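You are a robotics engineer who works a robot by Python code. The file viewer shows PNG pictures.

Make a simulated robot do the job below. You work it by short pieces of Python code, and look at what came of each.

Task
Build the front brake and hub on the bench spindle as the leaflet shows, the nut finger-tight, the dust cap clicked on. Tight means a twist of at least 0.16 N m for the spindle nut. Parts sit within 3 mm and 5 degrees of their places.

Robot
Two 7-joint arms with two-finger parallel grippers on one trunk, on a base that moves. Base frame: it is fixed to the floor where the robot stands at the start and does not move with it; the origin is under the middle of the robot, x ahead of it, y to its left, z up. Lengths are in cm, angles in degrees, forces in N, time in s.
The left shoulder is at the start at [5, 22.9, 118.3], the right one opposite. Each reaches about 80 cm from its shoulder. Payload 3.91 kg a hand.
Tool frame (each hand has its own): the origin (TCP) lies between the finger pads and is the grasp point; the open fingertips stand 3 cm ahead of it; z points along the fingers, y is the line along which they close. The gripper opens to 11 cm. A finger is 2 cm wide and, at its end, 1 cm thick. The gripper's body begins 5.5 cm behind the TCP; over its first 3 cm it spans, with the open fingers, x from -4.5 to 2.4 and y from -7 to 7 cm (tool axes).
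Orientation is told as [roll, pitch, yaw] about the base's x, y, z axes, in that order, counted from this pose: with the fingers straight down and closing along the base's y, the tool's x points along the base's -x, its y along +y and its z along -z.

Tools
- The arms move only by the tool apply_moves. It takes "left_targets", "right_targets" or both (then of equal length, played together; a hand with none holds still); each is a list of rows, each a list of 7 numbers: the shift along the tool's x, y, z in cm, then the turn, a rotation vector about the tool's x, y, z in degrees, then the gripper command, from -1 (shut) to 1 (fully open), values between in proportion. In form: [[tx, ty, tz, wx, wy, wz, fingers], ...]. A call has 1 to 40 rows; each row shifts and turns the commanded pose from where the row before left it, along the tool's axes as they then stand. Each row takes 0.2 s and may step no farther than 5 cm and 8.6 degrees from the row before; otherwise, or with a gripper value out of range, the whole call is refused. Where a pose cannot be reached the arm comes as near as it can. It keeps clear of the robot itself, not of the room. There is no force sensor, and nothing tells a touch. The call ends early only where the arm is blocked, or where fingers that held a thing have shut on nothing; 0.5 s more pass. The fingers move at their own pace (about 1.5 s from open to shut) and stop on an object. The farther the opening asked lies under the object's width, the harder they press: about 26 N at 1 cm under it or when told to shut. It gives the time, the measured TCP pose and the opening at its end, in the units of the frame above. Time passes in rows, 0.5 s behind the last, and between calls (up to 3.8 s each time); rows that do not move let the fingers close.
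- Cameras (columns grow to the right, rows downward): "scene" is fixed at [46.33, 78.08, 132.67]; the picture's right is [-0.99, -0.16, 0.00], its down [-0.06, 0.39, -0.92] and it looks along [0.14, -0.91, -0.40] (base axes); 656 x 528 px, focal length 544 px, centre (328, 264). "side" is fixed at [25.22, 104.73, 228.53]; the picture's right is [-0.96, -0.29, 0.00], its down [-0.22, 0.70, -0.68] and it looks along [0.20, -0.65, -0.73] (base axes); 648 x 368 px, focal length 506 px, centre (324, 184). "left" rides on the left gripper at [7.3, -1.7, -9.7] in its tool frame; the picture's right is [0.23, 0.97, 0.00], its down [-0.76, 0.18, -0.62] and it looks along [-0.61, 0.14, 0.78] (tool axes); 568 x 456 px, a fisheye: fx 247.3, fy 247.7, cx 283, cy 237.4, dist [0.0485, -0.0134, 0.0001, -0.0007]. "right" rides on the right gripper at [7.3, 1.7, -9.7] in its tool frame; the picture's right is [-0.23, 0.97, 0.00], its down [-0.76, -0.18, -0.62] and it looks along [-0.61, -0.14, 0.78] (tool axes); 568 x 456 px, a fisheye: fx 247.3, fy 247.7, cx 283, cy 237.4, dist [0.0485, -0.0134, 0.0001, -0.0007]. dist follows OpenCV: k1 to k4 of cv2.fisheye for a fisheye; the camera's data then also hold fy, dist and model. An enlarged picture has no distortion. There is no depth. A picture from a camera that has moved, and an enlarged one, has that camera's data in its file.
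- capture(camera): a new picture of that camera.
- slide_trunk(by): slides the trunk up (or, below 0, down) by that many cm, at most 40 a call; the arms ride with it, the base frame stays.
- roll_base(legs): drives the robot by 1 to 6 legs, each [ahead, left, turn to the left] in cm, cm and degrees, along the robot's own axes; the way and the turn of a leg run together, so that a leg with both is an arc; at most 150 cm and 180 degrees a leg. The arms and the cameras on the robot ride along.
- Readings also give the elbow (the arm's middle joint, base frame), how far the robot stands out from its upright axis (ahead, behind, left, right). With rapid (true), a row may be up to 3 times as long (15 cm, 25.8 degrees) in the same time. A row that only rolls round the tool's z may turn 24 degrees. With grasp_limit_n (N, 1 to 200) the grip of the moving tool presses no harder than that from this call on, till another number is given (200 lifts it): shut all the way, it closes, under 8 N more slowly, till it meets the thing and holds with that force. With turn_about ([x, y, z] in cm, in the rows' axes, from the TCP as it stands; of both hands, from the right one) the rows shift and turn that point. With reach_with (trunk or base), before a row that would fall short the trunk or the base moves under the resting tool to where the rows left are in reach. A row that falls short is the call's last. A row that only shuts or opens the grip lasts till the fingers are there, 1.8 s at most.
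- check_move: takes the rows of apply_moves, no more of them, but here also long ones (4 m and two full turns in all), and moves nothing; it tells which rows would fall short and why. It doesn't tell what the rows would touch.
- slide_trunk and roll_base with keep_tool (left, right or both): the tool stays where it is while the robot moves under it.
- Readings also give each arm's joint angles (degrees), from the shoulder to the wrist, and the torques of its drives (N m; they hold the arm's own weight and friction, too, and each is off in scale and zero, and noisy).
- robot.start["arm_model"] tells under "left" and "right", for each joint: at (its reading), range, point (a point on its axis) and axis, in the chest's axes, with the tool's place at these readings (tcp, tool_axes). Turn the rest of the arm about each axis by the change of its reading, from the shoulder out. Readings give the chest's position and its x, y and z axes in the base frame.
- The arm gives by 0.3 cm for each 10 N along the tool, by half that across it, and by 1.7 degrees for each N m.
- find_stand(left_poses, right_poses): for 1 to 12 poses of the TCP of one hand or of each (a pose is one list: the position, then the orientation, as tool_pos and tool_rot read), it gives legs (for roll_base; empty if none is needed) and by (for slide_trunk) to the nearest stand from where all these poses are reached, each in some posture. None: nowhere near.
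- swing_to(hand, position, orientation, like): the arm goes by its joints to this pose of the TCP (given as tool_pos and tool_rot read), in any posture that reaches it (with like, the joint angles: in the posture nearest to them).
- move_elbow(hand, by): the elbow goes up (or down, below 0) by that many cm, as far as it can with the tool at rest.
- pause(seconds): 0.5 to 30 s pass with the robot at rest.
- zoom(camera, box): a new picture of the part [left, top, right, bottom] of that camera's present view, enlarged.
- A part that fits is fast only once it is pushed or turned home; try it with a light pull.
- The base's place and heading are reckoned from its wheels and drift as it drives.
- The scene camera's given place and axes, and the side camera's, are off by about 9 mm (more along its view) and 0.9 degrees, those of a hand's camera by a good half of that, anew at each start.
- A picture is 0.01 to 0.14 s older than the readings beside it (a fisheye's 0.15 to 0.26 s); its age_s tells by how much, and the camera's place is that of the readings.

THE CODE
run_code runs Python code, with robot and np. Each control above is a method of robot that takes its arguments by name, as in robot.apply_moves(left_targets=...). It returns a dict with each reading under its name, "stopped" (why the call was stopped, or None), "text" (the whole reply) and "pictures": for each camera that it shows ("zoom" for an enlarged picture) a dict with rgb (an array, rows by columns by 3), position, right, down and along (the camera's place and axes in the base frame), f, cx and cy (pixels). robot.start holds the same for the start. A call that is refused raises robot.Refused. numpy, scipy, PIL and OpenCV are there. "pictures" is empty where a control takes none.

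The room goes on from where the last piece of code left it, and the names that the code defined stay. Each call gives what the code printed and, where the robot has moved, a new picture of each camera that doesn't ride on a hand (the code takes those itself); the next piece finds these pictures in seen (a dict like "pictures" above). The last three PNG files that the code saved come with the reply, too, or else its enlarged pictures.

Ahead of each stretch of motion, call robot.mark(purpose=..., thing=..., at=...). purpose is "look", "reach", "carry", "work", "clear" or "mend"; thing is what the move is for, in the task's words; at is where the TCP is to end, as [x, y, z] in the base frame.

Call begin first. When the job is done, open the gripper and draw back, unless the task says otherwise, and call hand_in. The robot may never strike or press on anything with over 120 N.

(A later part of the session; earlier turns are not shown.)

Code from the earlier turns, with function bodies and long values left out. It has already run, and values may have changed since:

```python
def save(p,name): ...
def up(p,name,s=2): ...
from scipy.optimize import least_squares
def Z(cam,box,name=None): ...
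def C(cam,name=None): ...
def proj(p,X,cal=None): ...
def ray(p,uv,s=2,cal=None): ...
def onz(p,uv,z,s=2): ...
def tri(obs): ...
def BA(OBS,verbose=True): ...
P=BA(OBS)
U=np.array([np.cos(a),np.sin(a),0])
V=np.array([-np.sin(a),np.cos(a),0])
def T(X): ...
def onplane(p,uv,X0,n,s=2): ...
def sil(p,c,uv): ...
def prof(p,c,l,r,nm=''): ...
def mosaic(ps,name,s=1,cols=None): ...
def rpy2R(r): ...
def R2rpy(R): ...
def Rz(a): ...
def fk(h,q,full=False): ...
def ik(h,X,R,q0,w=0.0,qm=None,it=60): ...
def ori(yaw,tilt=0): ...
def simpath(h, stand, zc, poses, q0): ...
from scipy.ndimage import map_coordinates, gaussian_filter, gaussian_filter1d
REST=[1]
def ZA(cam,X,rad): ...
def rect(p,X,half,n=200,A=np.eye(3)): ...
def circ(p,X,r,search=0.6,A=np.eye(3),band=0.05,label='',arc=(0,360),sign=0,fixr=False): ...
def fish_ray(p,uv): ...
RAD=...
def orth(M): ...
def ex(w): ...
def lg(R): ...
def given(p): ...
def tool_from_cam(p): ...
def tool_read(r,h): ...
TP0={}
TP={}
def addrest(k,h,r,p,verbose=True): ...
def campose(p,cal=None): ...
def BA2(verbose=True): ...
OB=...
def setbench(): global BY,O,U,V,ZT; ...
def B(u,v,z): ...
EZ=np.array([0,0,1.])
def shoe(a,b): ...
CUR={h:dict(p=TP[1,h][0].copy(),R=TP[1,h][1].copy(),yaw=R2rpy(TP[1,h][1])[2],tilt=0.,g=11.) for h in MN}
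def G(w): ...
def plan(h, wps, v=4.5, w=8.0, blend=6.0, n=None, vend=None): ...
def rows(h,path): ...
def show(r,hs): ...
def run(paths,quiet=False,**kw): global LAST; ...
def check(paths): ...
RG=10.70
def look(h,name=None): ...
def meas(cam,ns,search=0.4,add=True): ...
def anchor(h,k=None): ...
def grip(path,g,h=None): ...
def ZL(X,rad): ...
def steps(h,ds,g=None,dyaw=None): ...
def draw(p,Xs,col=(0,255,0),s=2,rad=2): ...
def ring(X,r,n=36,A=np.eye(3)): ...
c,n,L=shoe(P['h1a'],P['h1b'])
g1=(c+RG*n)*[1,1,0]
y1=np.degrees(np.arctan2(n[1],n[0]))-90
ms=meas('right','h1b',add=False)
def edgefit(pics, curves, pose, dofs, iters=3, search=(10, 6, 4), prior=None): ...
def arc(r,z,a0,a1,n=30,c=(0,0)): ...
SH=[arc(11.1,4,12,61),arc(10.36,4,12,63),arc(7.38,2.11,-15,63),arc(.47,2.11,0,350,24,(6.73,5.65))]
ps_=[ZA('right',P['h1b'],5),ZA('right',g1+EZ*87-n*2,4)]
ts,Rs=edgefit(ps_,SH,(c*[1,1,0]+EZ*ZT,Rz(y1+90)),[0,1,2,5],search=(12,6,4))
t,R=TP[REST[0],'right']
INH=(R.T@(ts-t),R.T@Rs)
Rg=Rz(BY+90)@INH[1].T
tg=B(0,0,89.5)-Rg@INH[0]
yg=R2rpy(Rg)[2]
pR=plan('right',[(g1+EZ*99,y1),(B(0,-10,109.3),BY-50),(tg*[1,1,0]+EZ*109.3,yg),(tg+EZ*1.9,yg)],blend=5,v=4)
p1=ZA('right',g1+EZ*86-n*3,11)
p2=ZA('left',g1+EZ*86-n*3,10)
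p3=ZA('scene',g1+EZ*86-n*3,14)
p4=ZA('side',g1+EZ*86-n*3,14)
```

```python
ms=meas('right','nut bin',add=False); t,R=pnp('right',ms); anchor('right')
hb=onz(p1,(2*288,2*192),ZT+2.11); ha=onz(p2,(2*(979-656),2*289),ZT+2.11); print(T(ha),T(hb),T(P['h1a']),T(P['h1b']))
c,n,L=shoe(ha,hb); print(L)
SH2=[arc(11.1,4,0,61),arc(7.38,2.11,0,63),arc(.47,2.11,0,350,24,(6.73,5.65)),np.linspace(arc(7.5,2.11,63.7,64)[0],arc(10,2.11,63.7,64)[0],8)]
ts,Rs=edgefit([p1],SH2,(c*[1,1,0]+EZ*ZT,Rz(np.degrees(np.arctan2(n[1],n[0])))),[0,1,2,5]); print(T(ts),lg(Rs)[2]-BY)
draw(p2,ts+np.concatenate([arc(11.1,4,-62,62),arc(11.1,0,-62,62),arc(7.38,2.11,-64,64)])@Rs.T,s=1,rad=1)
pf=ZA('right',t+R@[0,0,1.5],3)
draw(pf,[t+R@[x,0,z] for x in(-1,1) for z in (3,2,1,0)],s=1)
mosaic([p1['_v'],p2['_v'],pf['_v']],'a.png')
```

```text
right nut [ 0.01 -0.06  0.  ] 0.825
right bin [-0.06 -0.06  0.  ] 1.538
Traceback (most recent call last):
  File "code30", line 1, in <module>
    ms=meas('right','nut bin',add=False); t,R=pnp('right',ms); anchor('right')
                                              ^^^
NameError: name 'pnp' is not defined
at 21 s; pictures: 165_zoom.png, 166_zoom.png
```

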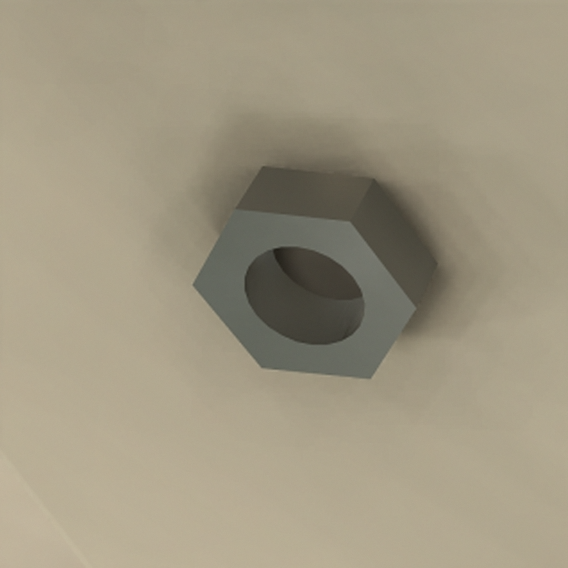

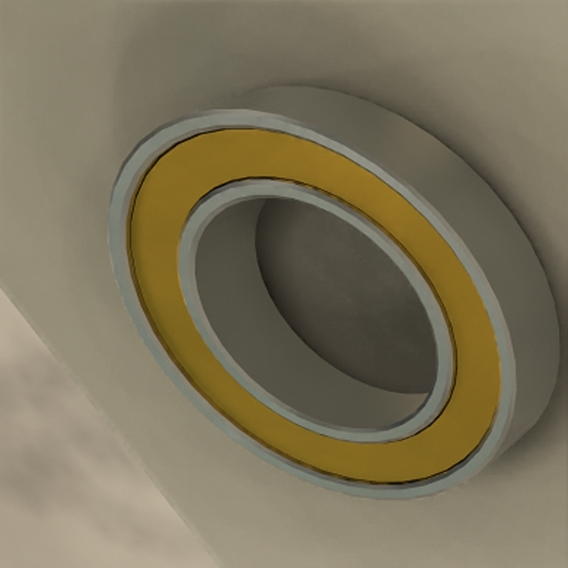

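```python
def pnp(h,ms,verbose=True):
    k=(REST[0],h); t,R=TP0[k]
    def res(x):
        TP[k]=(t+x[:3],ex(x[3:])@R)
        return np.concatenate([x/np.array([.07]*3+[.06]*3)]+[(proj(m['p'],P[m['n']])*2-m['uv'])/3 for m in ms])
    s=least_squares(res,np.zeros(6),loss='soft_l1',f_scale=2); e=res(s.x)
    if verbose: print('pnp',s.x,'res',e[6:],'| true-cmd',TP[k][0]-CUR[h]['p'],lg(TP[k][1]@CUR[h]['R'].T))
    return TP[k]
t,R=pnp('right',ms); anchor('right')
hb=onz(p1,(2*288,2*192),ZT+2.11); ha=onz(p2,(2*(979-656),2*289),ZT+2.11); print(T(ha),T(hb),T(P['h1a']),T(P['h1b']))
c,n,L=shoe(ha,hb); print(L)
SH2=[arc(11.1,4,0,61),arc(7.38,2.11,0,63),arc(.47,2.11,0,350,24,(6.73,5.65)),np.linspace(arc(7.5,2.11,63.7,64)[0],arc(10,2.11,63.7,64)[0],8)]
ts,Rs=edgefit([p1],SH2,(c*[1,1,0]+EZ*ZT,Rz(np.degrees(np.arctan2(n[1],n[0])))),[0,1,2,5]); print(T(ts),lg(Rs)[2]-BY)
draw(p2,ts+np.concatenate([arc(11.1,4,-62,62),arc(11.1,0,-62,62),arc(7.38,2.11,-64,64)])@Rs.T,s=1,rad=1)
pf=ZA('right',t+R@[0,0,1.5],3)
draw(pf,[t+R@[x,0,z] for x in(-1,1) for z in (3,2,1,0)],s=1)
mosaic([p1['_v'],p2['_v'],pf['_v']],'a.png')
```

```text
pnp [ 0.02  0.05 -0.   -0.01 -0.   -0.04] res [-0.84  0.85  0.76 -1.06] | true-cmd [ 0.02  0.05 -0.  ] [-0.01 -0.   -0.04]
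[ -5.16 -34.87  86.26] [ -2.5  -23.73  86.26] [ -5.99 -34.5   86.25] [ -3.39 -23.52  86.25]
11.450243516284281
edgefit [ 0.02  0.11  0.19  0.    0.   -0.11] n 92 med 0.03
[-10.33 -27.63  84.34] -13.571084957124029
at 21 s; pictures: a.png
```

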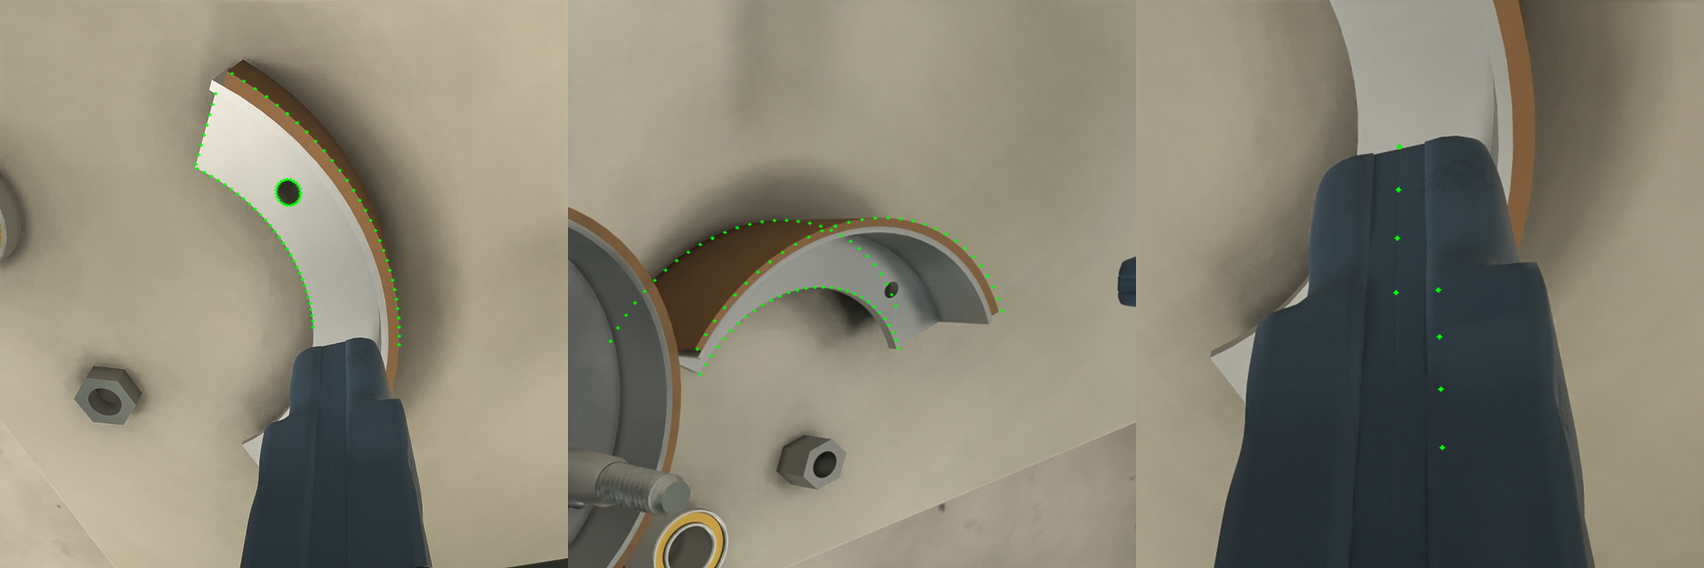

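```python
ts,Rs=edgefit([p1],SH2,(ts*[1,1,0]+EZ*(ZT+.05),Rs),[0,1,5]); n=Rs[:,0]; c=ts
g1=(c+RG*n)*[1,1,0]; y1=np.degrees(np.arctan2(n[1],n[0]))-90; zg=ZT+2.11+3.22
robot.mark(purpose='mend',thing='second brake shoe',at=(g1+EZ*zg).tolist())
pR=plan('right',[(g1+EZ*95,y1,0,3.0),(g1+EZ*zg,y1,0,3.0)],blend=3,v=2.5)
r=run({'right':grip(pR+[pR[-1]],0)})
def shoe_in_hand(init,dofs=[0,1,2,5]):
    t,R=TP[REST[0],'right']; ts,Rs=init
    ps_=[ZA('right',ts+Rs@[6.7,5.6,2],5),ZA('right',ts+Rs@[8.7,0,3],4)]
    ts,Rs=edgefit(ps_,SH+[SH2[-1]],(ts,Rs),dofs,search=(14,6,4)); I=(R.T@(ts-t),R.T@Rs); print('in hand',I[0],lg(I[1]@ori(-90).T))
    return I,ps_,(ts,Rs)
look('right'); INH,ps_,_=shoe_in_hand((ts,Rs))
mosaic([p['_v'] for p in ps_],'a.png')
```

```text
edgefit [ 0.   -0.04  0.    0.    0.    0.17] n 92 med 0.02
t 23.2 stopped None chest [26.18, -6.93, 118.14]
right bench [  0.31 -30.16  89.46] d [ 0.22 -0.08 -0.02] drot [-0.17  0.11  0.25] grip 0.84 
  q [87.0, 63.1, -104.1, 104.5, -95.7, 74.4, -45.7] tau [9.5, 1.84, 6.64, 1.92, -0.05, -0.19, -0.01] elbow [-25.26 -43.12 116.61]
right cam-derived d [ 0.06 -0.06  0.05] [-0.2   0.21  0.23]
edgefit [-0.69 -0.42 -1.9   0.    0.    0.61] n 110 med 0.88
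in hand [ -0.35 -11.54   7.21] [-0.03  0.24 -0.37]
at 23 s; pictures: scene, side, a.png
```

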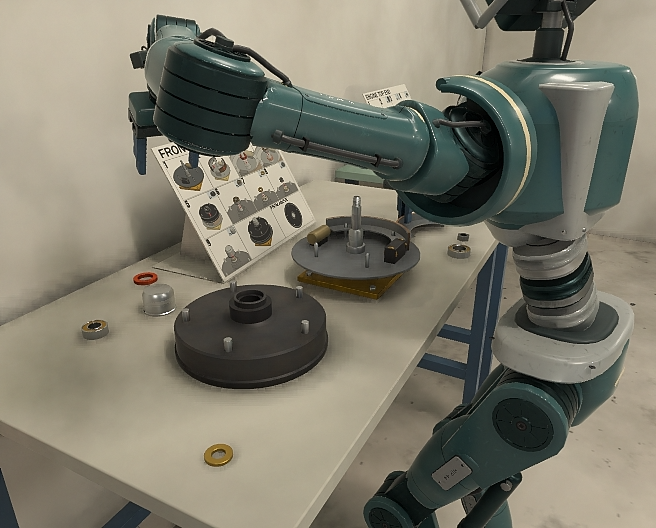

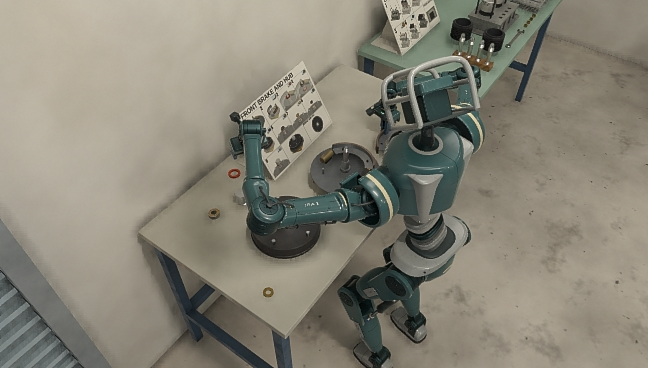

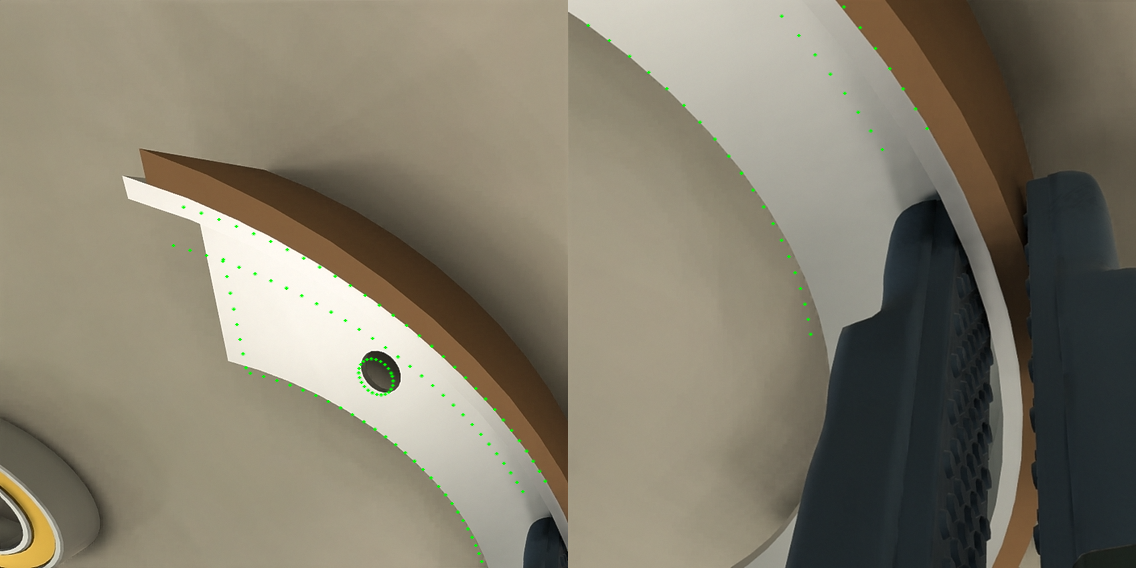

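```python
t,R=TP[REST[0],'right']
I0=(np.array([.19,-10.64,5.24]),ex([0,0,1.6])@ori(-90))
INH,ps_,_=shoe_in_hand((t+R@I0[0],R@I0[1])); v0=[p['_v'] for p in ps_]
robot.mark(purpose='mend',thing='second brake shoe',at=(g1+EZ*(zg+2)).tolist())
r=run({'right':steps('right',[EZ*.3,EZ*.6,EZ*.7,EZ*.4])})
look('right'); t,R=TP[REST[0],'right']
INH,ps_,_=shoe_in_hand((t+R@INH[0],R@INH[1]))
mosaic(v0+[p['_v'] for p in ps_],'a.png',1,2)
```

```text
edgefit [ 0.01 -0.02  0.08  0.    0.    0.38] n 126 med 0.13
in hand [  0.17 -10.63   5.16] [-0.   -0.    1.22]
t 24.5 stopped None chest [26.18, -6.95, 118.16]
right bench [  0.09 -30.32  91.63] d [-0.04 -0.16  0.15] drot [-0.22  0.02  0.25] grip 0.83 
  q [90.6, 64.0, -104.7, 105.8, -93.8, 76.5, -45.8] tau [10.92, 0.86, 7.82, 1.59, 0.05, -0.02, 0.0] elbow [-25.95 -43.88 117.62]
right cam-derived d [ 0.04 -0.14  0.11] [-0.17  0.11  0.22]
edgefit [-0.    0.01  0.01  0.    0.   -0.01] n 129 med 0.14
in hand [  0.18 -10.63   5.15] [ 0.   -0.    1.23]
at 24 s; pictures: scene, side, a.png
```

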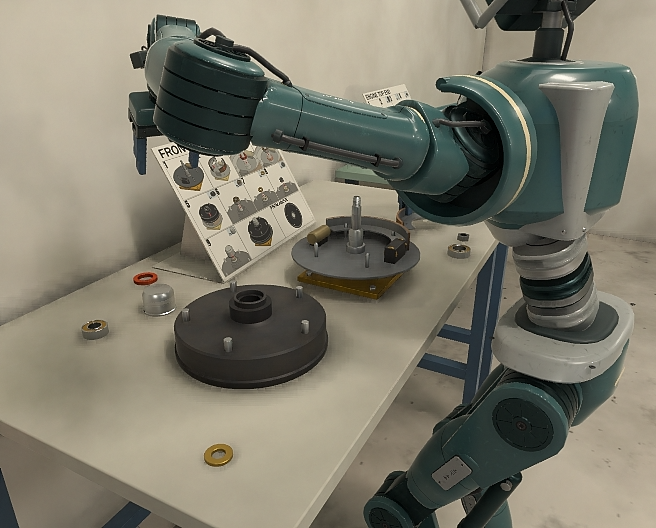

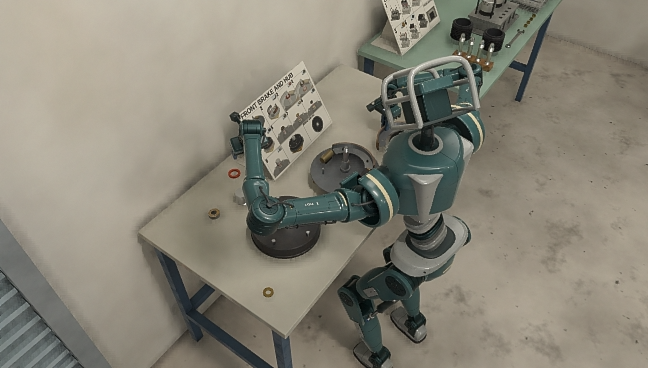

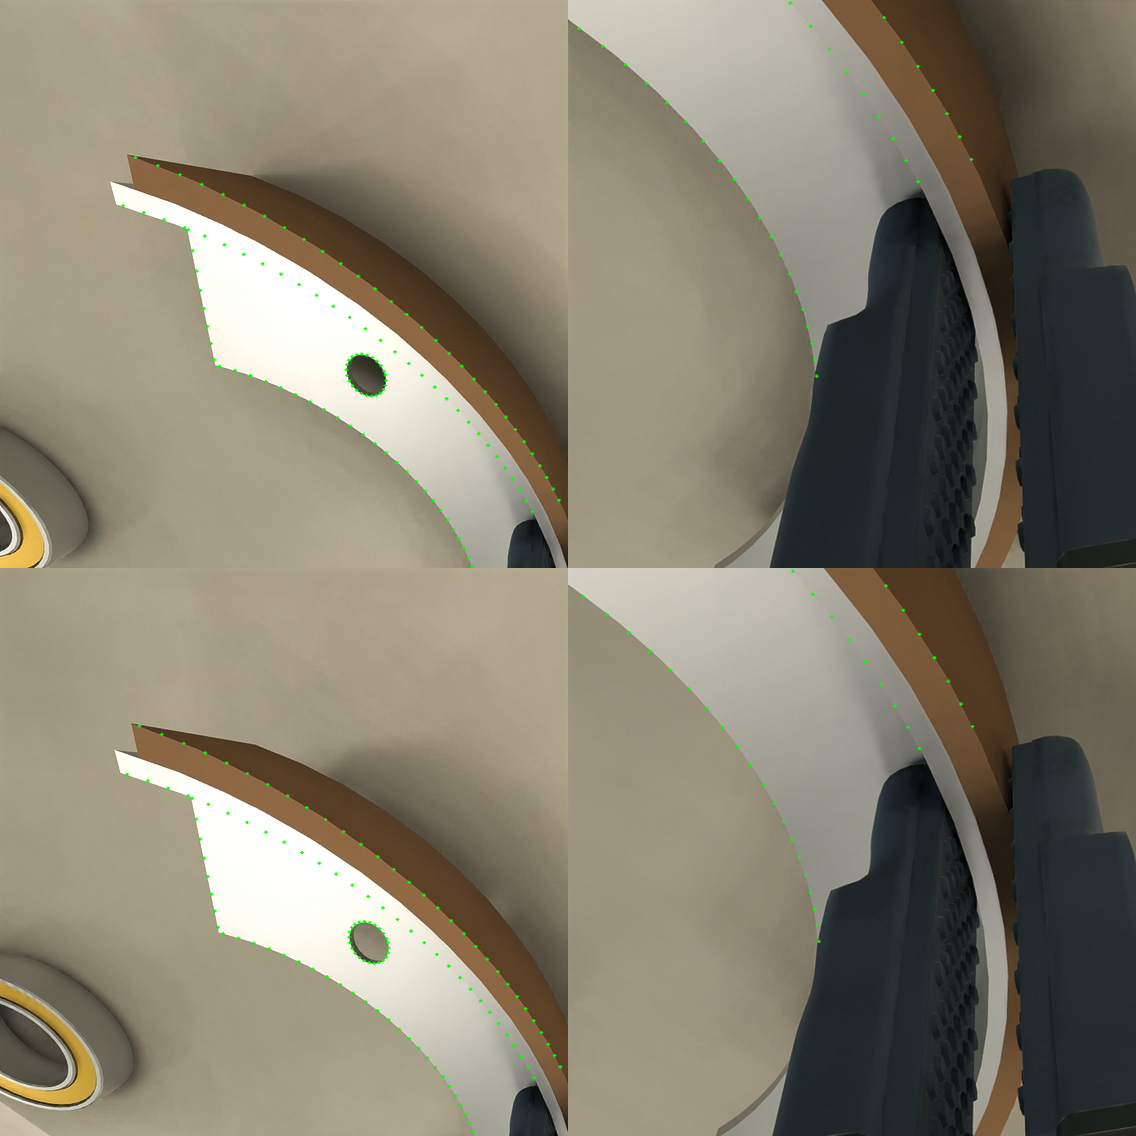

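```python
CUR['right']['p']=CUR['right']['p']+[0.06,-0.1,0.06]; CUR['right']['R']=ex([-0.18,0.1,0.23])@CUR['right']['R']
Rg=Rz(BY+90)@INH[1].T; tg=B(0,0,89.5)-Rg@(INH[0]+[-.02,-.06,.14]); yg=R2rpy(Rg)[2]; print(T(tg),yg-BY)
pR=plan('right',[(B(2,-28.5,100.3),y1+2,0,0),(B(13.5,-5,100.5),BY-75),(B(8,10,100.5),BY-28),(tg*[1,1,0]+EZ*100.3,yg),(tg+EZ*1.85,yg)],blend=5,v=3,w=7)
pts=np.concatenate([arc(11.1,0,-64,64),arc(7.38,0,-64,64)])
cl=[]
for q in pR:
    X=np.array([T(x) for x in q['p']+(INH[0]+pts@INH[1].T)@q['R'].T]); cl.append((np.hypot(X[:,0],X[:,1]).min(),X[:,2].min()))
cl=np.array(cl); print(cl.T)
assert cl[:,0].min()>4 and all(z>94.3 or d>15 for d,z in cl[:-3])
check({'right':pR})
robot.mark(purpose='carry',thing='second brake shoe',at=tg.tolist())
r=run({'right':pR}); look('right','a.png')
ms=meas('right','pC top s2 s3',add=False); t,R=pnp('right',ms)
INH,ps_,(ts,Rs)=shoe_in_hand((t+R@INH[0],R@INH[1]))
print(T(ts),lg(Rs)-[0,0,BY],T(ts+Rs@[6.73,5.65,2.11]),T(ts+Rs@[6.73,-5.65,2.11]))
look('left'); LREST=REST[0]
p2=ZL(B(0,7,93),9); p3=ZA('scene',B(0,7,93),12)
for p in (p2,p3): draw(p,ts+np.concatenate([arc(11.1,4,-62,62),arc(11.1,0,-62,62),arc(7.38,2.11,-64,64)])@Rs.T,s=1,rad=1)
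mosaic([p['_v'] for p in ps_+[p2,p3]],'b.png',1,2); mosaic([m['vis'] for m in ms],'c.png')
```

```text
[-0.07 10.69 94.79] 1.2319421986556804
[[19.24 18.82 18.14 16.56 14.26 11.86  9.53  7.35  5.45  4.21  4.19  3.98  3.3   2.91  3.01  3.72  4.69  5.49  5.99  6.26  6.43  6.74  7.27  7.39  7.39]
 [87.25 89.28 92.06 94.21 95.1  95.17 95.2  95.22 95.25 95.27 95.3  95.32 95.33 95.34 95.34 95.34 95.35 95.34 95.32 95.29 95.25 95.11 94.37 92.43 91.49]]
Traceback (most recent call last):
  File "code34", line 9, in <module>
    assert cl[:,0].min()>4 and all(z>94.3 or d>15 for d,z in cl[:-3])
           ^^^^^^^^^^^^^^^^^^^^^^^^^^^^^^^^^^^^^^^^^^^^^^^^^^^^^^^^^^
AssertionError
at 24 s; pictures: none, as the robot has not moved
```

```python
pR=plan('right',[(B(2,-28.5,100.3),y1+1,0,0),(B(13.5,-4,100.5),BY-90),(B(9,9.5,100.5),BY-44),(tg*[1,1,0]+EZ*100.3,yg),(tg+EZ*1.85,yg)],blend=5,v=3,w=7)
cl=[]
for q in pR:
    X=np.array([T(x) for x in q['p']+(INH[0]+pts@INH[1].T)@q['R'].T]); cl.append((np.hypot(X[:,0],X[:,1]).min(),X[:,2].min()))
cl=np.array(cl); print(cl.T)
assert cl[:,0].min()>4 and all(z>94.3 or d>15 for d,z in cl[:-3])
check({'right':pR})
robot.mark(purpose='carry',thing='second brake shoe',at=tg.tolist())
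r=run({'right':pR}); look('right','a.png')
ms=meas('right','pC top s2 s3',add=False); t,R=pnp('right',ms)
INH,ps_,(ts,Rs)=shoe_in_hand((t+R@INH[0],R@INH[1]))
print(T(ts),lg(Rs)-[0,0,BY],T(ts+Rs@[6.73,5.65,2.11]),T(ts+Rs@[6.73,-5.65,2.11]))
look('left'); LREST=REST[0]
p2=ZL(B(0,7,93),9); p3=ZA('scene',B(0,7,93),12)
for p in (p2,p3): draw(p,ts+np.concatenate([arc(11.1,4,-62,62),arc(11.1,0,-62,62),arc(7.38,2.11,-64,64)])@Rs.T,s=1,rad=1)
mosaic([p['_v'] for p in ps_+[p2,p3]],'b.png',1,2); mosaic([m['vis'] for m in ms],'c.png')
```

```text
[[19.23 18.79 18.05 16.34 13.87 11.33  8.93  6.85  5.42  5.24  4.63  5.08  5.6   5.9   6.17  6.71  7.37  7.72  7.8   7.7   7.51  7.31  7.21  7.24  7.37  7.39
   7.39]
 [87.26 89.32 92.13 94.27 95.11 95.17 95.2  95.22 95.24 95.27 95.29 95.31 95.33 95.34 95.34 95.34 95.34 95.33 95.32 95.3  95.28 95.25 95.17 94.95 94.29 92.44
  91.49]]
27 every row is in reach
t 30.3 stopped None chest [26.2, -6.93, 118.11]
right bench [ 0.17 10.75 96.54] d [ 0.25 -0.03 -0.1 ] drot [ 0.44  0.07 -0.48] grip 0.83 
  q [91.6, 1.5, -96.2, 96.7, -88.9, 83.4, -96.9] tau [12.33, 1.39, 7.91, 1.45, -0.1, -0.11, -0.02] elbow [ -4.71 -18.78 118.84]
right cam-derived d [ 0.25 -0.11 -0.13] [ 0.32  0.07 -0.48]
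right pC [-0.09  0.03  0.  ] 0.193
right top [-0.08  0.02  0.  ] 0.598
right s2 [-0.06  0.02  0.  ] 0.53
right s3 [-177.29  407.6     0.  ] 445.309
pnp [-0.1  -0.3   0.29  2.24  0.21  0.56] res [  -3.48    1.29   14.89   -1.91  -31.14    3.51 1127.01 -925.9 ] | true-cmd [ 0.15 -0.37  0.18] [2.62 0.29 0.08]
edgefit [-0.01 -0.   -0.02  0.    0.   -0.  ] n 132 med 0.21
in hand [  0.18 -10.64   5.17] [-0.    0.    1.23]
[ 0.15 -0.02 91.21] [ 2.45 -1.38 90.07] [-5.46  6.6  93.71] [ 5.84  6.62 93.49]
left cam-derived d [-0.06 -0.08  0.01] [-0.02 -0.04 -0.08]
at 30 s; pictures: scene, side, a.png, b.png, c.png
```

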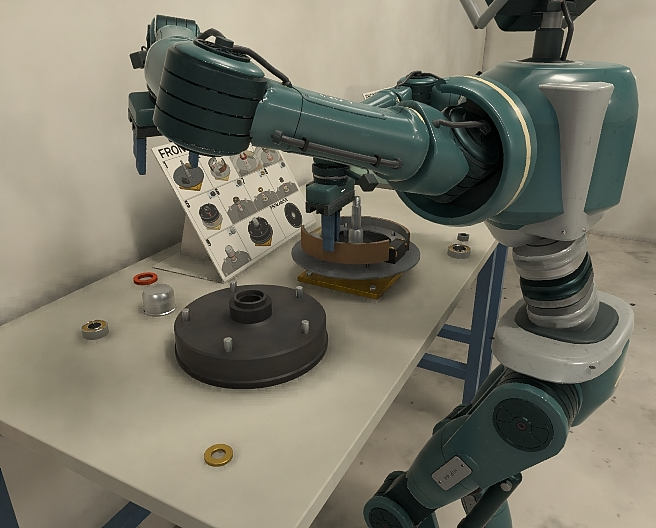

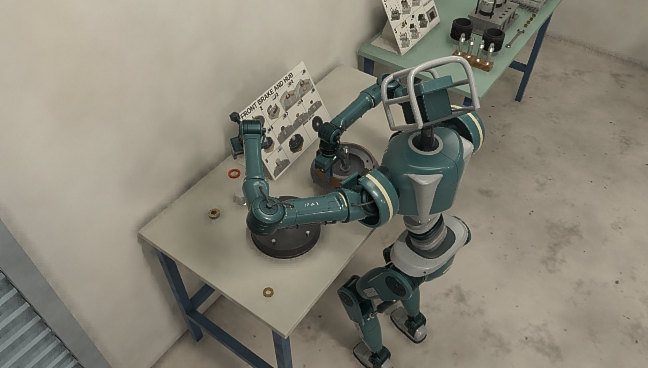

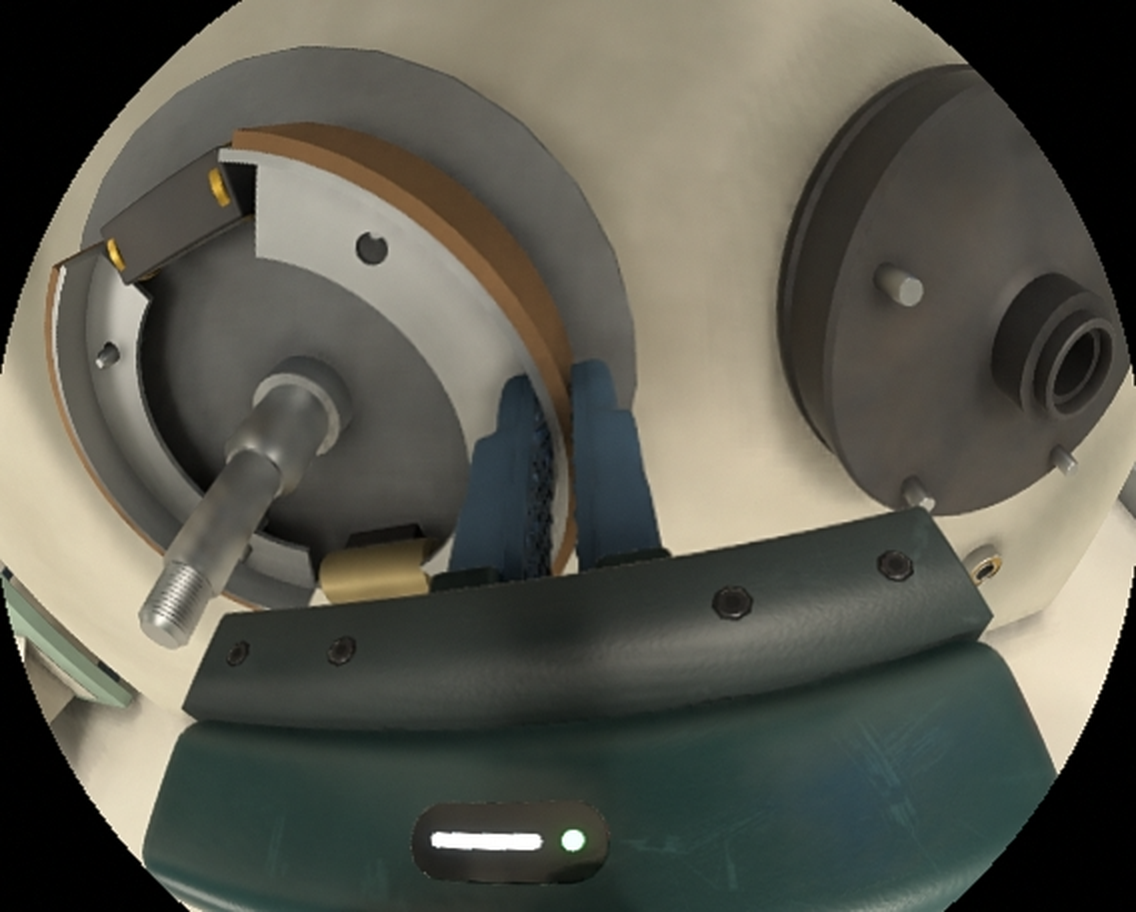

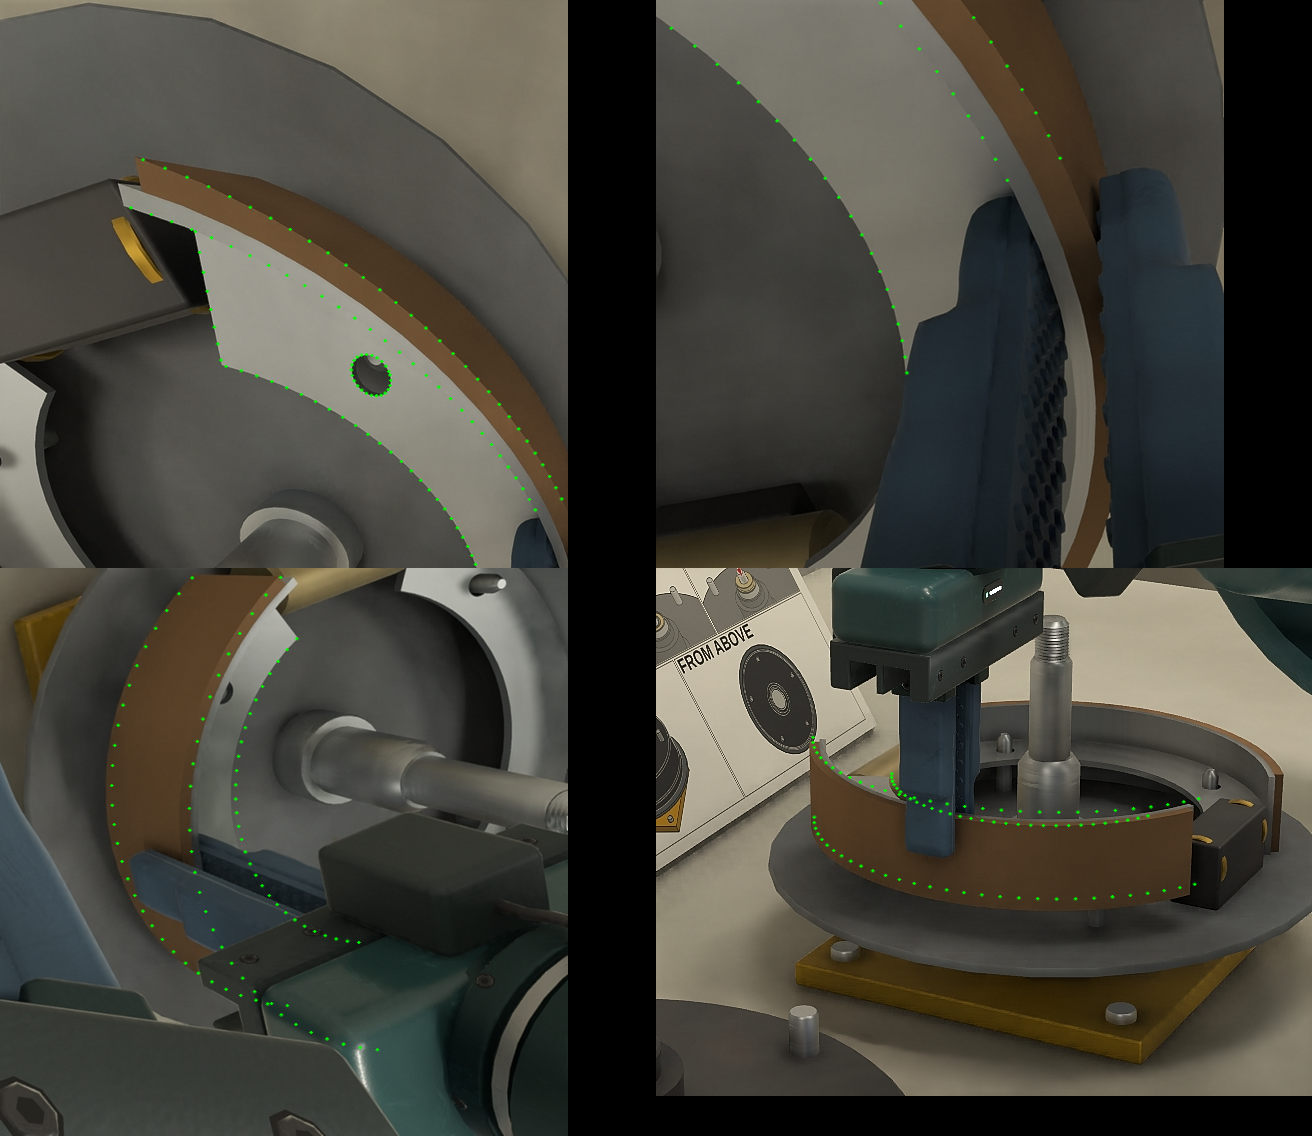

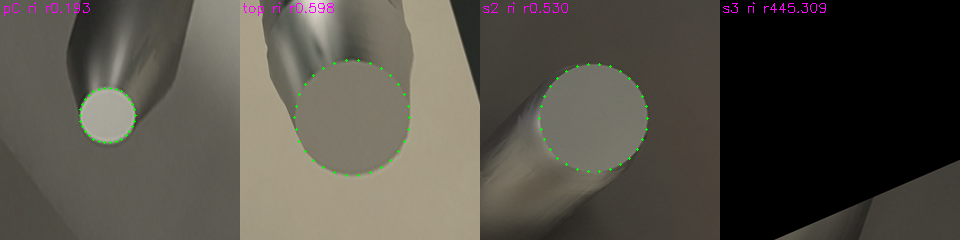

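```python
ms=ms[:3]; t,R=pnp('right',ms)
_meas=meas
def meas(cam,ns,search=0.4,add=False):
    out=[m for m in _meas(cam,ns,search,False) if abs(m['r']-RAD[m['n']])<0.035 and np.linalg.norm(m['X']-P[m['n']])<search*1.2]
    if add: OB.extend((m['n'],m['p'],m['uv'],3.0) for m in out)
    return out
OB.extend((m['n'],m['p'],m['uv'],3.0) for m in ms)
ts,Rs=t+R@INH[0],R@INH[1]
print(T(ts),lg(Rs)-[0,0,BY],T(ts+Rs@[6.73,5.65,2.11]),T(ts+Rs@[6.73,-5.65,2.11]))
def cv_(tt,RR,p): return SH+[SH2[-1]] if p['cam']=='right' else [arc(11.1,0,-30,61),np.linspace(arc(11.1,.3,62,62)[0],arc(11.1,3.7,62,62)[0],10)]
ts,Rs=edgefit(ps_+[p3],cv_,(ts,Rs),[0,1,2,5],search=(6,4,4))
print(T(ts),lg(Rs)-[0,0,BY],T(ts+Rs@[6.73,5.65,2.11]),T(ts+Rs@[6.73,-5.65,2.11]))
draw(p3,ts+arc(11.1,4,-62,62)@Rs.T,s=1,rad=1)
up(p3['_v'],'a.png')
```

```text
pnp [ 0.07 -0.02 -0.   -0.01 -0.    0.03] res [ 0.13  0.34 -0.01  0.07 -0.03 -0.14] | true-cmd [ 0.32 -0.09 -0.12] [ 0.37  0.07 -0.45]
[ 0.22  0.1  91.29] [ 0.37 -0.17 89.55] [-5.37  6.86 93.46] [ 5.93  6.77 93.42]
edgefit [-0.02 -0.   -0.06  0.    0.   -0.05] n 172 med 0.28
[ 0.22  0.08 91.23] [ 0.37 -0.17 89.5 ] [-5.37  6.85 93.4 ] [ 5.93  6.75 93.36]
at 30 s; pictures: a.png
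```

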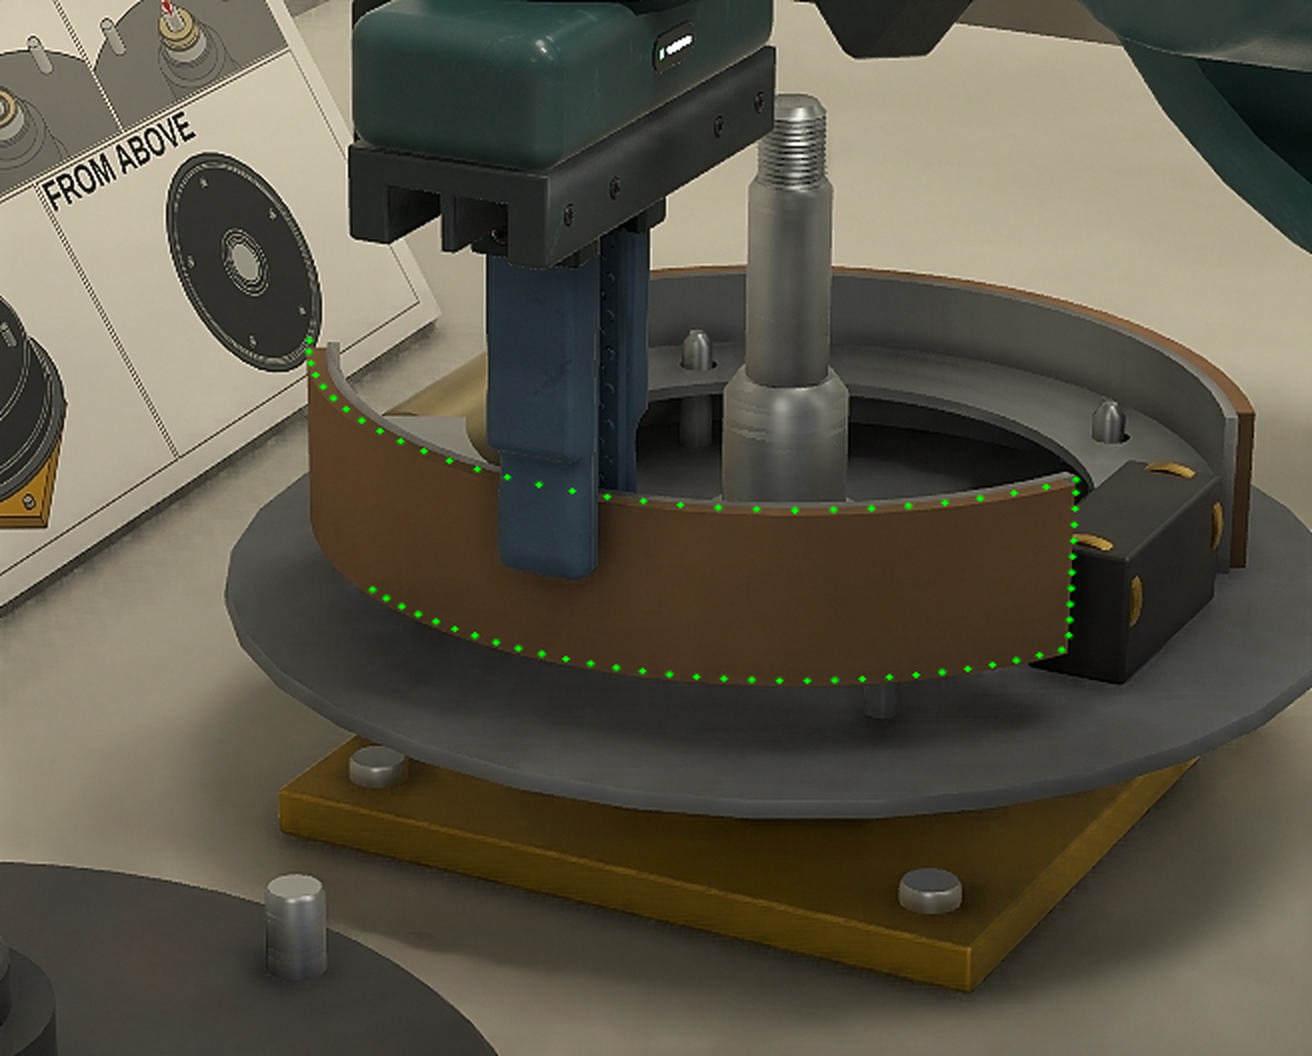

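```python
d=-0.27*U-0.07*V
pR=steps('right',[d*.7-EZ*.15,d*.3-EZ*.25,-EZ*.3,-EZ*.4,-EZ*.45,-EZ*.3],dyaw=[0.45])
robot.mark(purpose='carry',thing='second brake shoe',at=pR[-1]['p'].tolist())
r=run({'right':pR}); look('right'); t,R=TP[REST[0],'right']
INH,ps_,(ts,Rs)=shoe_in_hand((t+R@INH[0],R@INH[1])); print(T(ts))
p2=ZL(B(0,7,93),9); p3=ZA('scene',B(0,7,93),12); p4=ZA('side',B(0,5,93),12)
mosaic([ps_[0],p4,p2,p3],'b.png',1,2)
```

```text
t 31.8 stopped None chest [26.19, -6.93, 118.11]
right bench [-0.23 10.7  94.88] d [0.13 0.03 0.09] drot [-0.06 -0.19 -0.43] grip 0.83 
  q [90.3, 1.3, -97.9, 97.5, -90.9, 82.1, -96.3] tau [12.18, 0.73, 7.5, 1.0, 0.09, 0.03, 0.02] elbow [ -4.84 -18.9  117.77]
right cam-derived d [-0.06  0.01  0.15] [-0.04 -0.12 -0.48]
edgefit [ 0.   -0.    0.01  0.    0.    0.  ] n 134 med 0.24
in hand [  0.17 -10.64   5.17] [-0.    0.    1.23]
[-0.25  0.01 89.75]
at 32 s; pictures: scene, side, b.png
```

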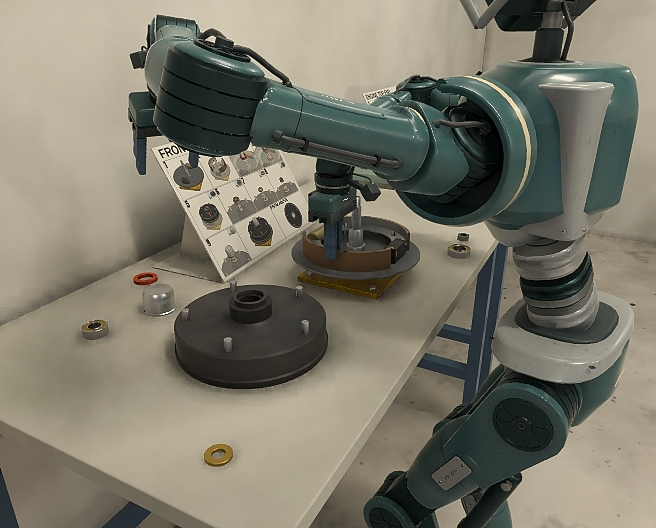

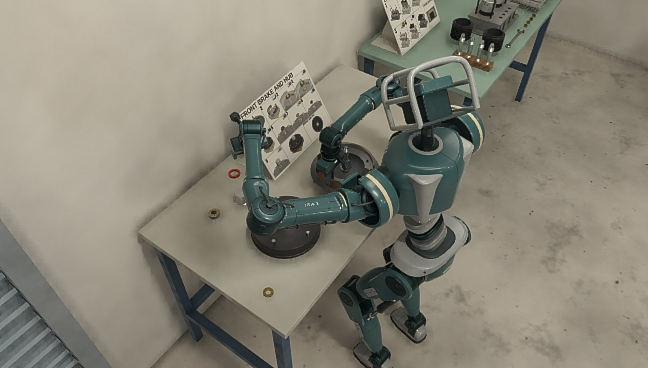

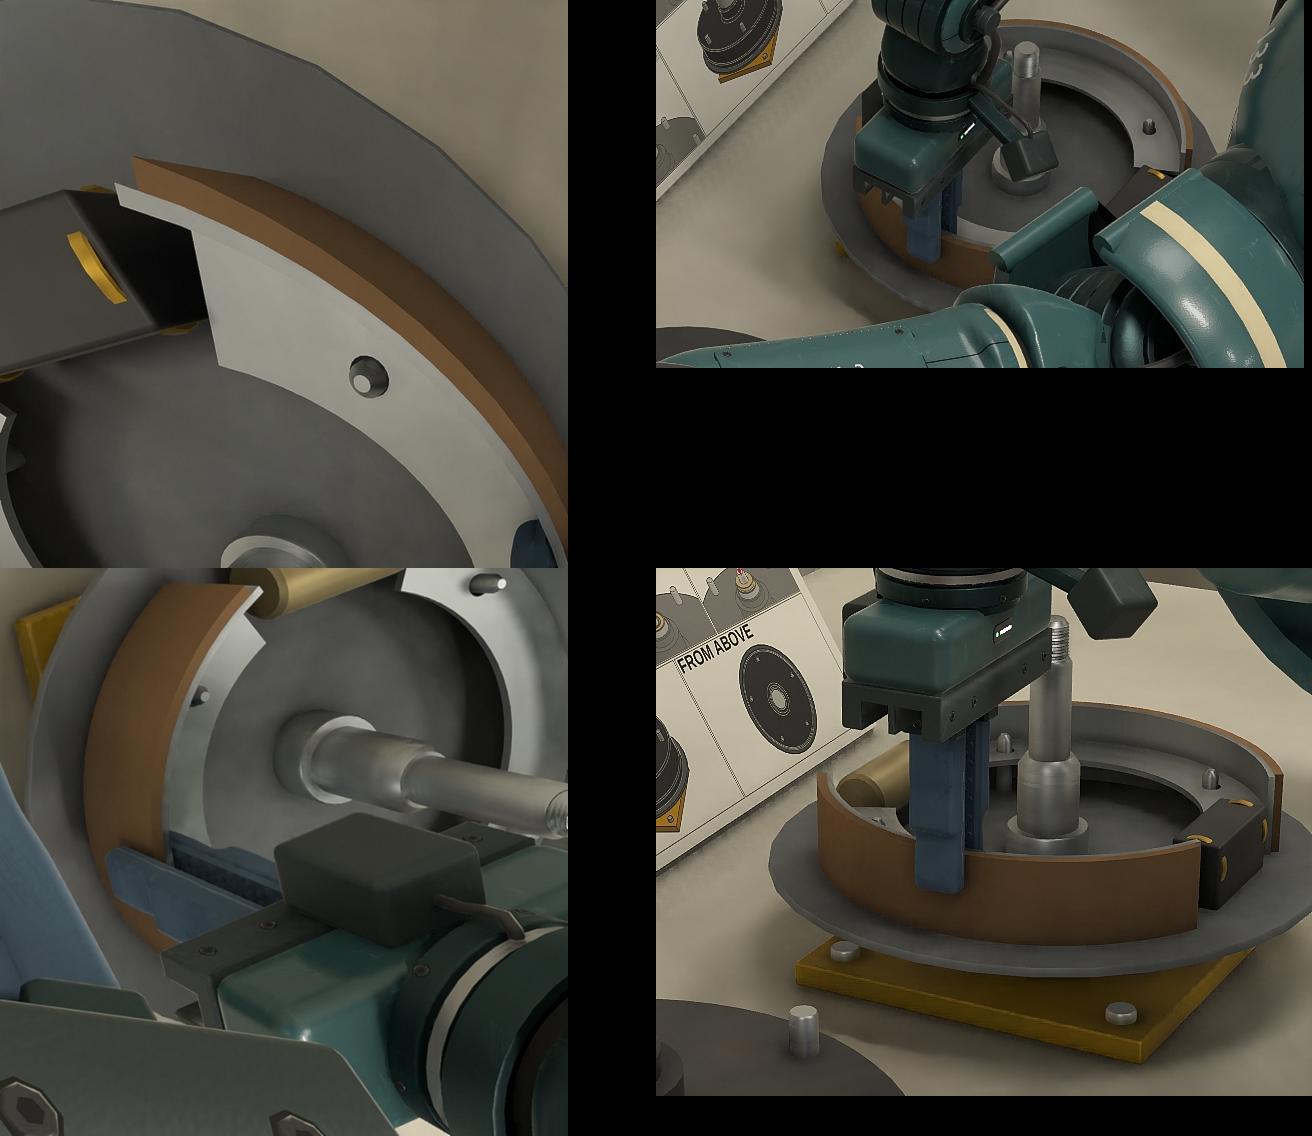

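```python
def tilted(C_,zb,yaw,tilt,clear,off):
    # TCP such that the pad's low corner is 'clear' above zb and 'off' behind the ring's axis
    R=ori(yaw,tilt); hdir=Rz(yaw)@[-1,0,0]
    return np.array([C_[0],C_[1],zb+clear])-off*hdir-R@[-1,0,3]
gs=tilted(P['seal'],ZT,BY+146,30,0.12,0.25); gb=tilted(P['bin'],ZT,BY-90,30,0.25,0.35); print(T(gs),T(gb))
robot.mark(purpose='clear',thing='second brake shoe',at=CUR['right']['p'].tolist())
run({'right':grip(steps('right',[-EZ*.12+U*.08]),3.2)})
CUR['right']['p']=CUR['right']['p']+[0.12,-0.02,0.03]; CUR['right']['R']=ex([0.05,-0.08,-0.4])@CUR['right']['R']
p0=CUR['right']['p']
pR=plan('right',[(p0+EZ*12.5,p0 is None or BY-8,0,3.2),(B(-5,-9,107),BY-60,18,7.2),(gb+EZ*13,BY-90,30,7.2),(gb+EZ*3,BY-90,30,7.2)],blend=5)
pL=plan('left',[(gs+EZ*10,BY+146,30,6.8),(gs+EZ*2.5,BY+146,30,6.8)],n=len(pR))
print(np.array([np.r_[T(q['p']),q['yaw']-BY,q['tilt']] for q in pR]))
check({'right':pR,'left':pL})
```

```text
[36.23 23.91 87.36] [-16.59 -22.03  87.49]
t 32.7 stopped None chest [26.18, -6.92, 118.11]
right bench [-0.15 10.69 94.72] d [0.13 0.03 0.05] drot [-0.06 -0.19 -0.33] grip 3.24 
  q [90.2, 1.0, -98.0, 97.1, -90.9, 82.0, -96.3] tau [10.81, 1.59, 6.96, 1.27, -0.04, -0.17, -0.01] elbow [ -4.89 -18.66 118.06]
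[[ -0.14  10.64  96.07   0.62   0.  ]
 [ -0.14  10.64  99.15  -1.76   0.  ]
 [ -0.16  10.56 103.42  -5.29   0.08]
 [ -0.59   8.82 106.43 -12.24   1.67]
 [ -1.22   6.3  107.14 -19.47   3.98]
 [ -1.88   3.6  107.13 -26.65   6.46]
 [ -2.56   0.88 107.1  -33.83   8.94]
 [ -3.23  -1.83 107.07 -41.01  11.43]
 [ -3.9   -4.54 107.04 -48.19  13.91]
 [ -4.84  -7.3  106.82 -55.35  16.44]
 [ -6.34 -10.15 106.19 -62.48  19.06]
 [ -8.68 -13.14 104.94 -69.52  21.81]
 [-11.34 -16.13 103.44 -76.41  24.56]
 [-13.99 -19.11 101.91 -83.27  27.31]
 [-16.05 -21.43  99.08 -88.61  29.44]
 [-16.59 -22.03  94.94 -90.    30.  ]
 [-16.59 -22.03  91.86 -90.    30.  ]
 [-16.59 -22.03  90.49 -90.    30.  ]]
18 every row is in reach
at 33 s; pictures: scene, side
```

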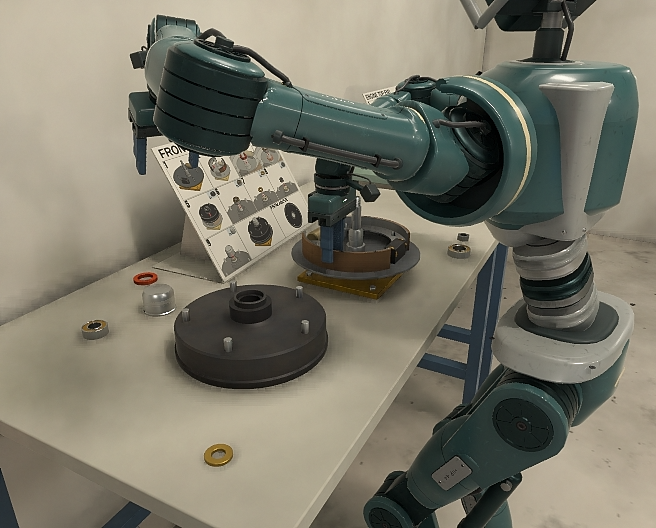

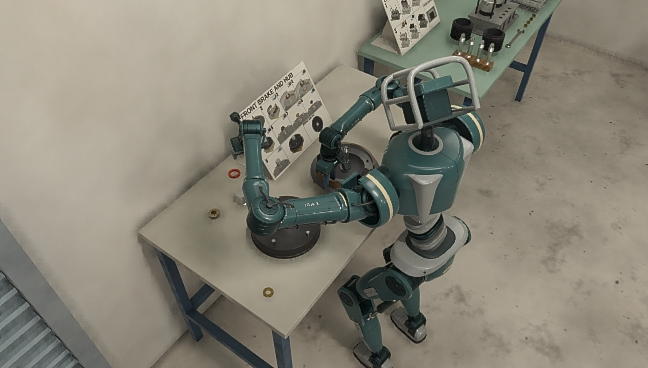

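```python
robot.mark(purpose='reach',thing='seal and inner bearing',at=gs.tolist())
r=run({'right':pR,'left':pL})
look('right','a.png');look('left','b.png')
mr=meas('right','bin nut'); ml=meas('left','seal cap bout')
mosaic([m['vis'] for m in mr+ml],'c.png')
```

```text
t 36.7 stopped None chest [26.17, -6.92, 118.15]
right bench [-16.83 -22.14  90.37] d [-0.26 -0.02 -0.12] drot [0.03 0.08 0.3 ] grip 7.15 
  q [70.1, 93.3, -97.0, 132.8, -77.5, 57.2, -72.8] tau [3.38, 4.09, 5.27, 3.15, 0.24, -0.25, 0.03] elbow [-41.51 -44.44 117.7 ]
left bench [36.31 24.08 89.89] d [0.14 0.13 0.03] drot [ 0.16 -0.21 -0.2 ] grip 6.78 
  q [89.0, 33.3, -116.0, 53.1, -69.5, 38.8, -8.9] tau [17.31, -0.27, 4.83, -2.27, 0.01, -0.68, 0.03] elbow [  2.73  41.06 116.78]
right cam-derived d [-0.14  0.12  0.01] [-0.04  0.05  0.36]
left cam-derived d [-0.    0.05  0.2 ] [ 0.09 -0.17 -0.16]
right bin [-0.06  0.03  0.  ] 1.565
right nut [0.39 0.42 0.  ] 0.834
left seal [0.12 0.13 0.  ] 2.38
left cap [0.35 0.32 0.  ] 2.386
left bout [0.26 0.38 0.  ] 1.022
at 37 s; pictures: scene, side, a.png, b.png, c.png
```

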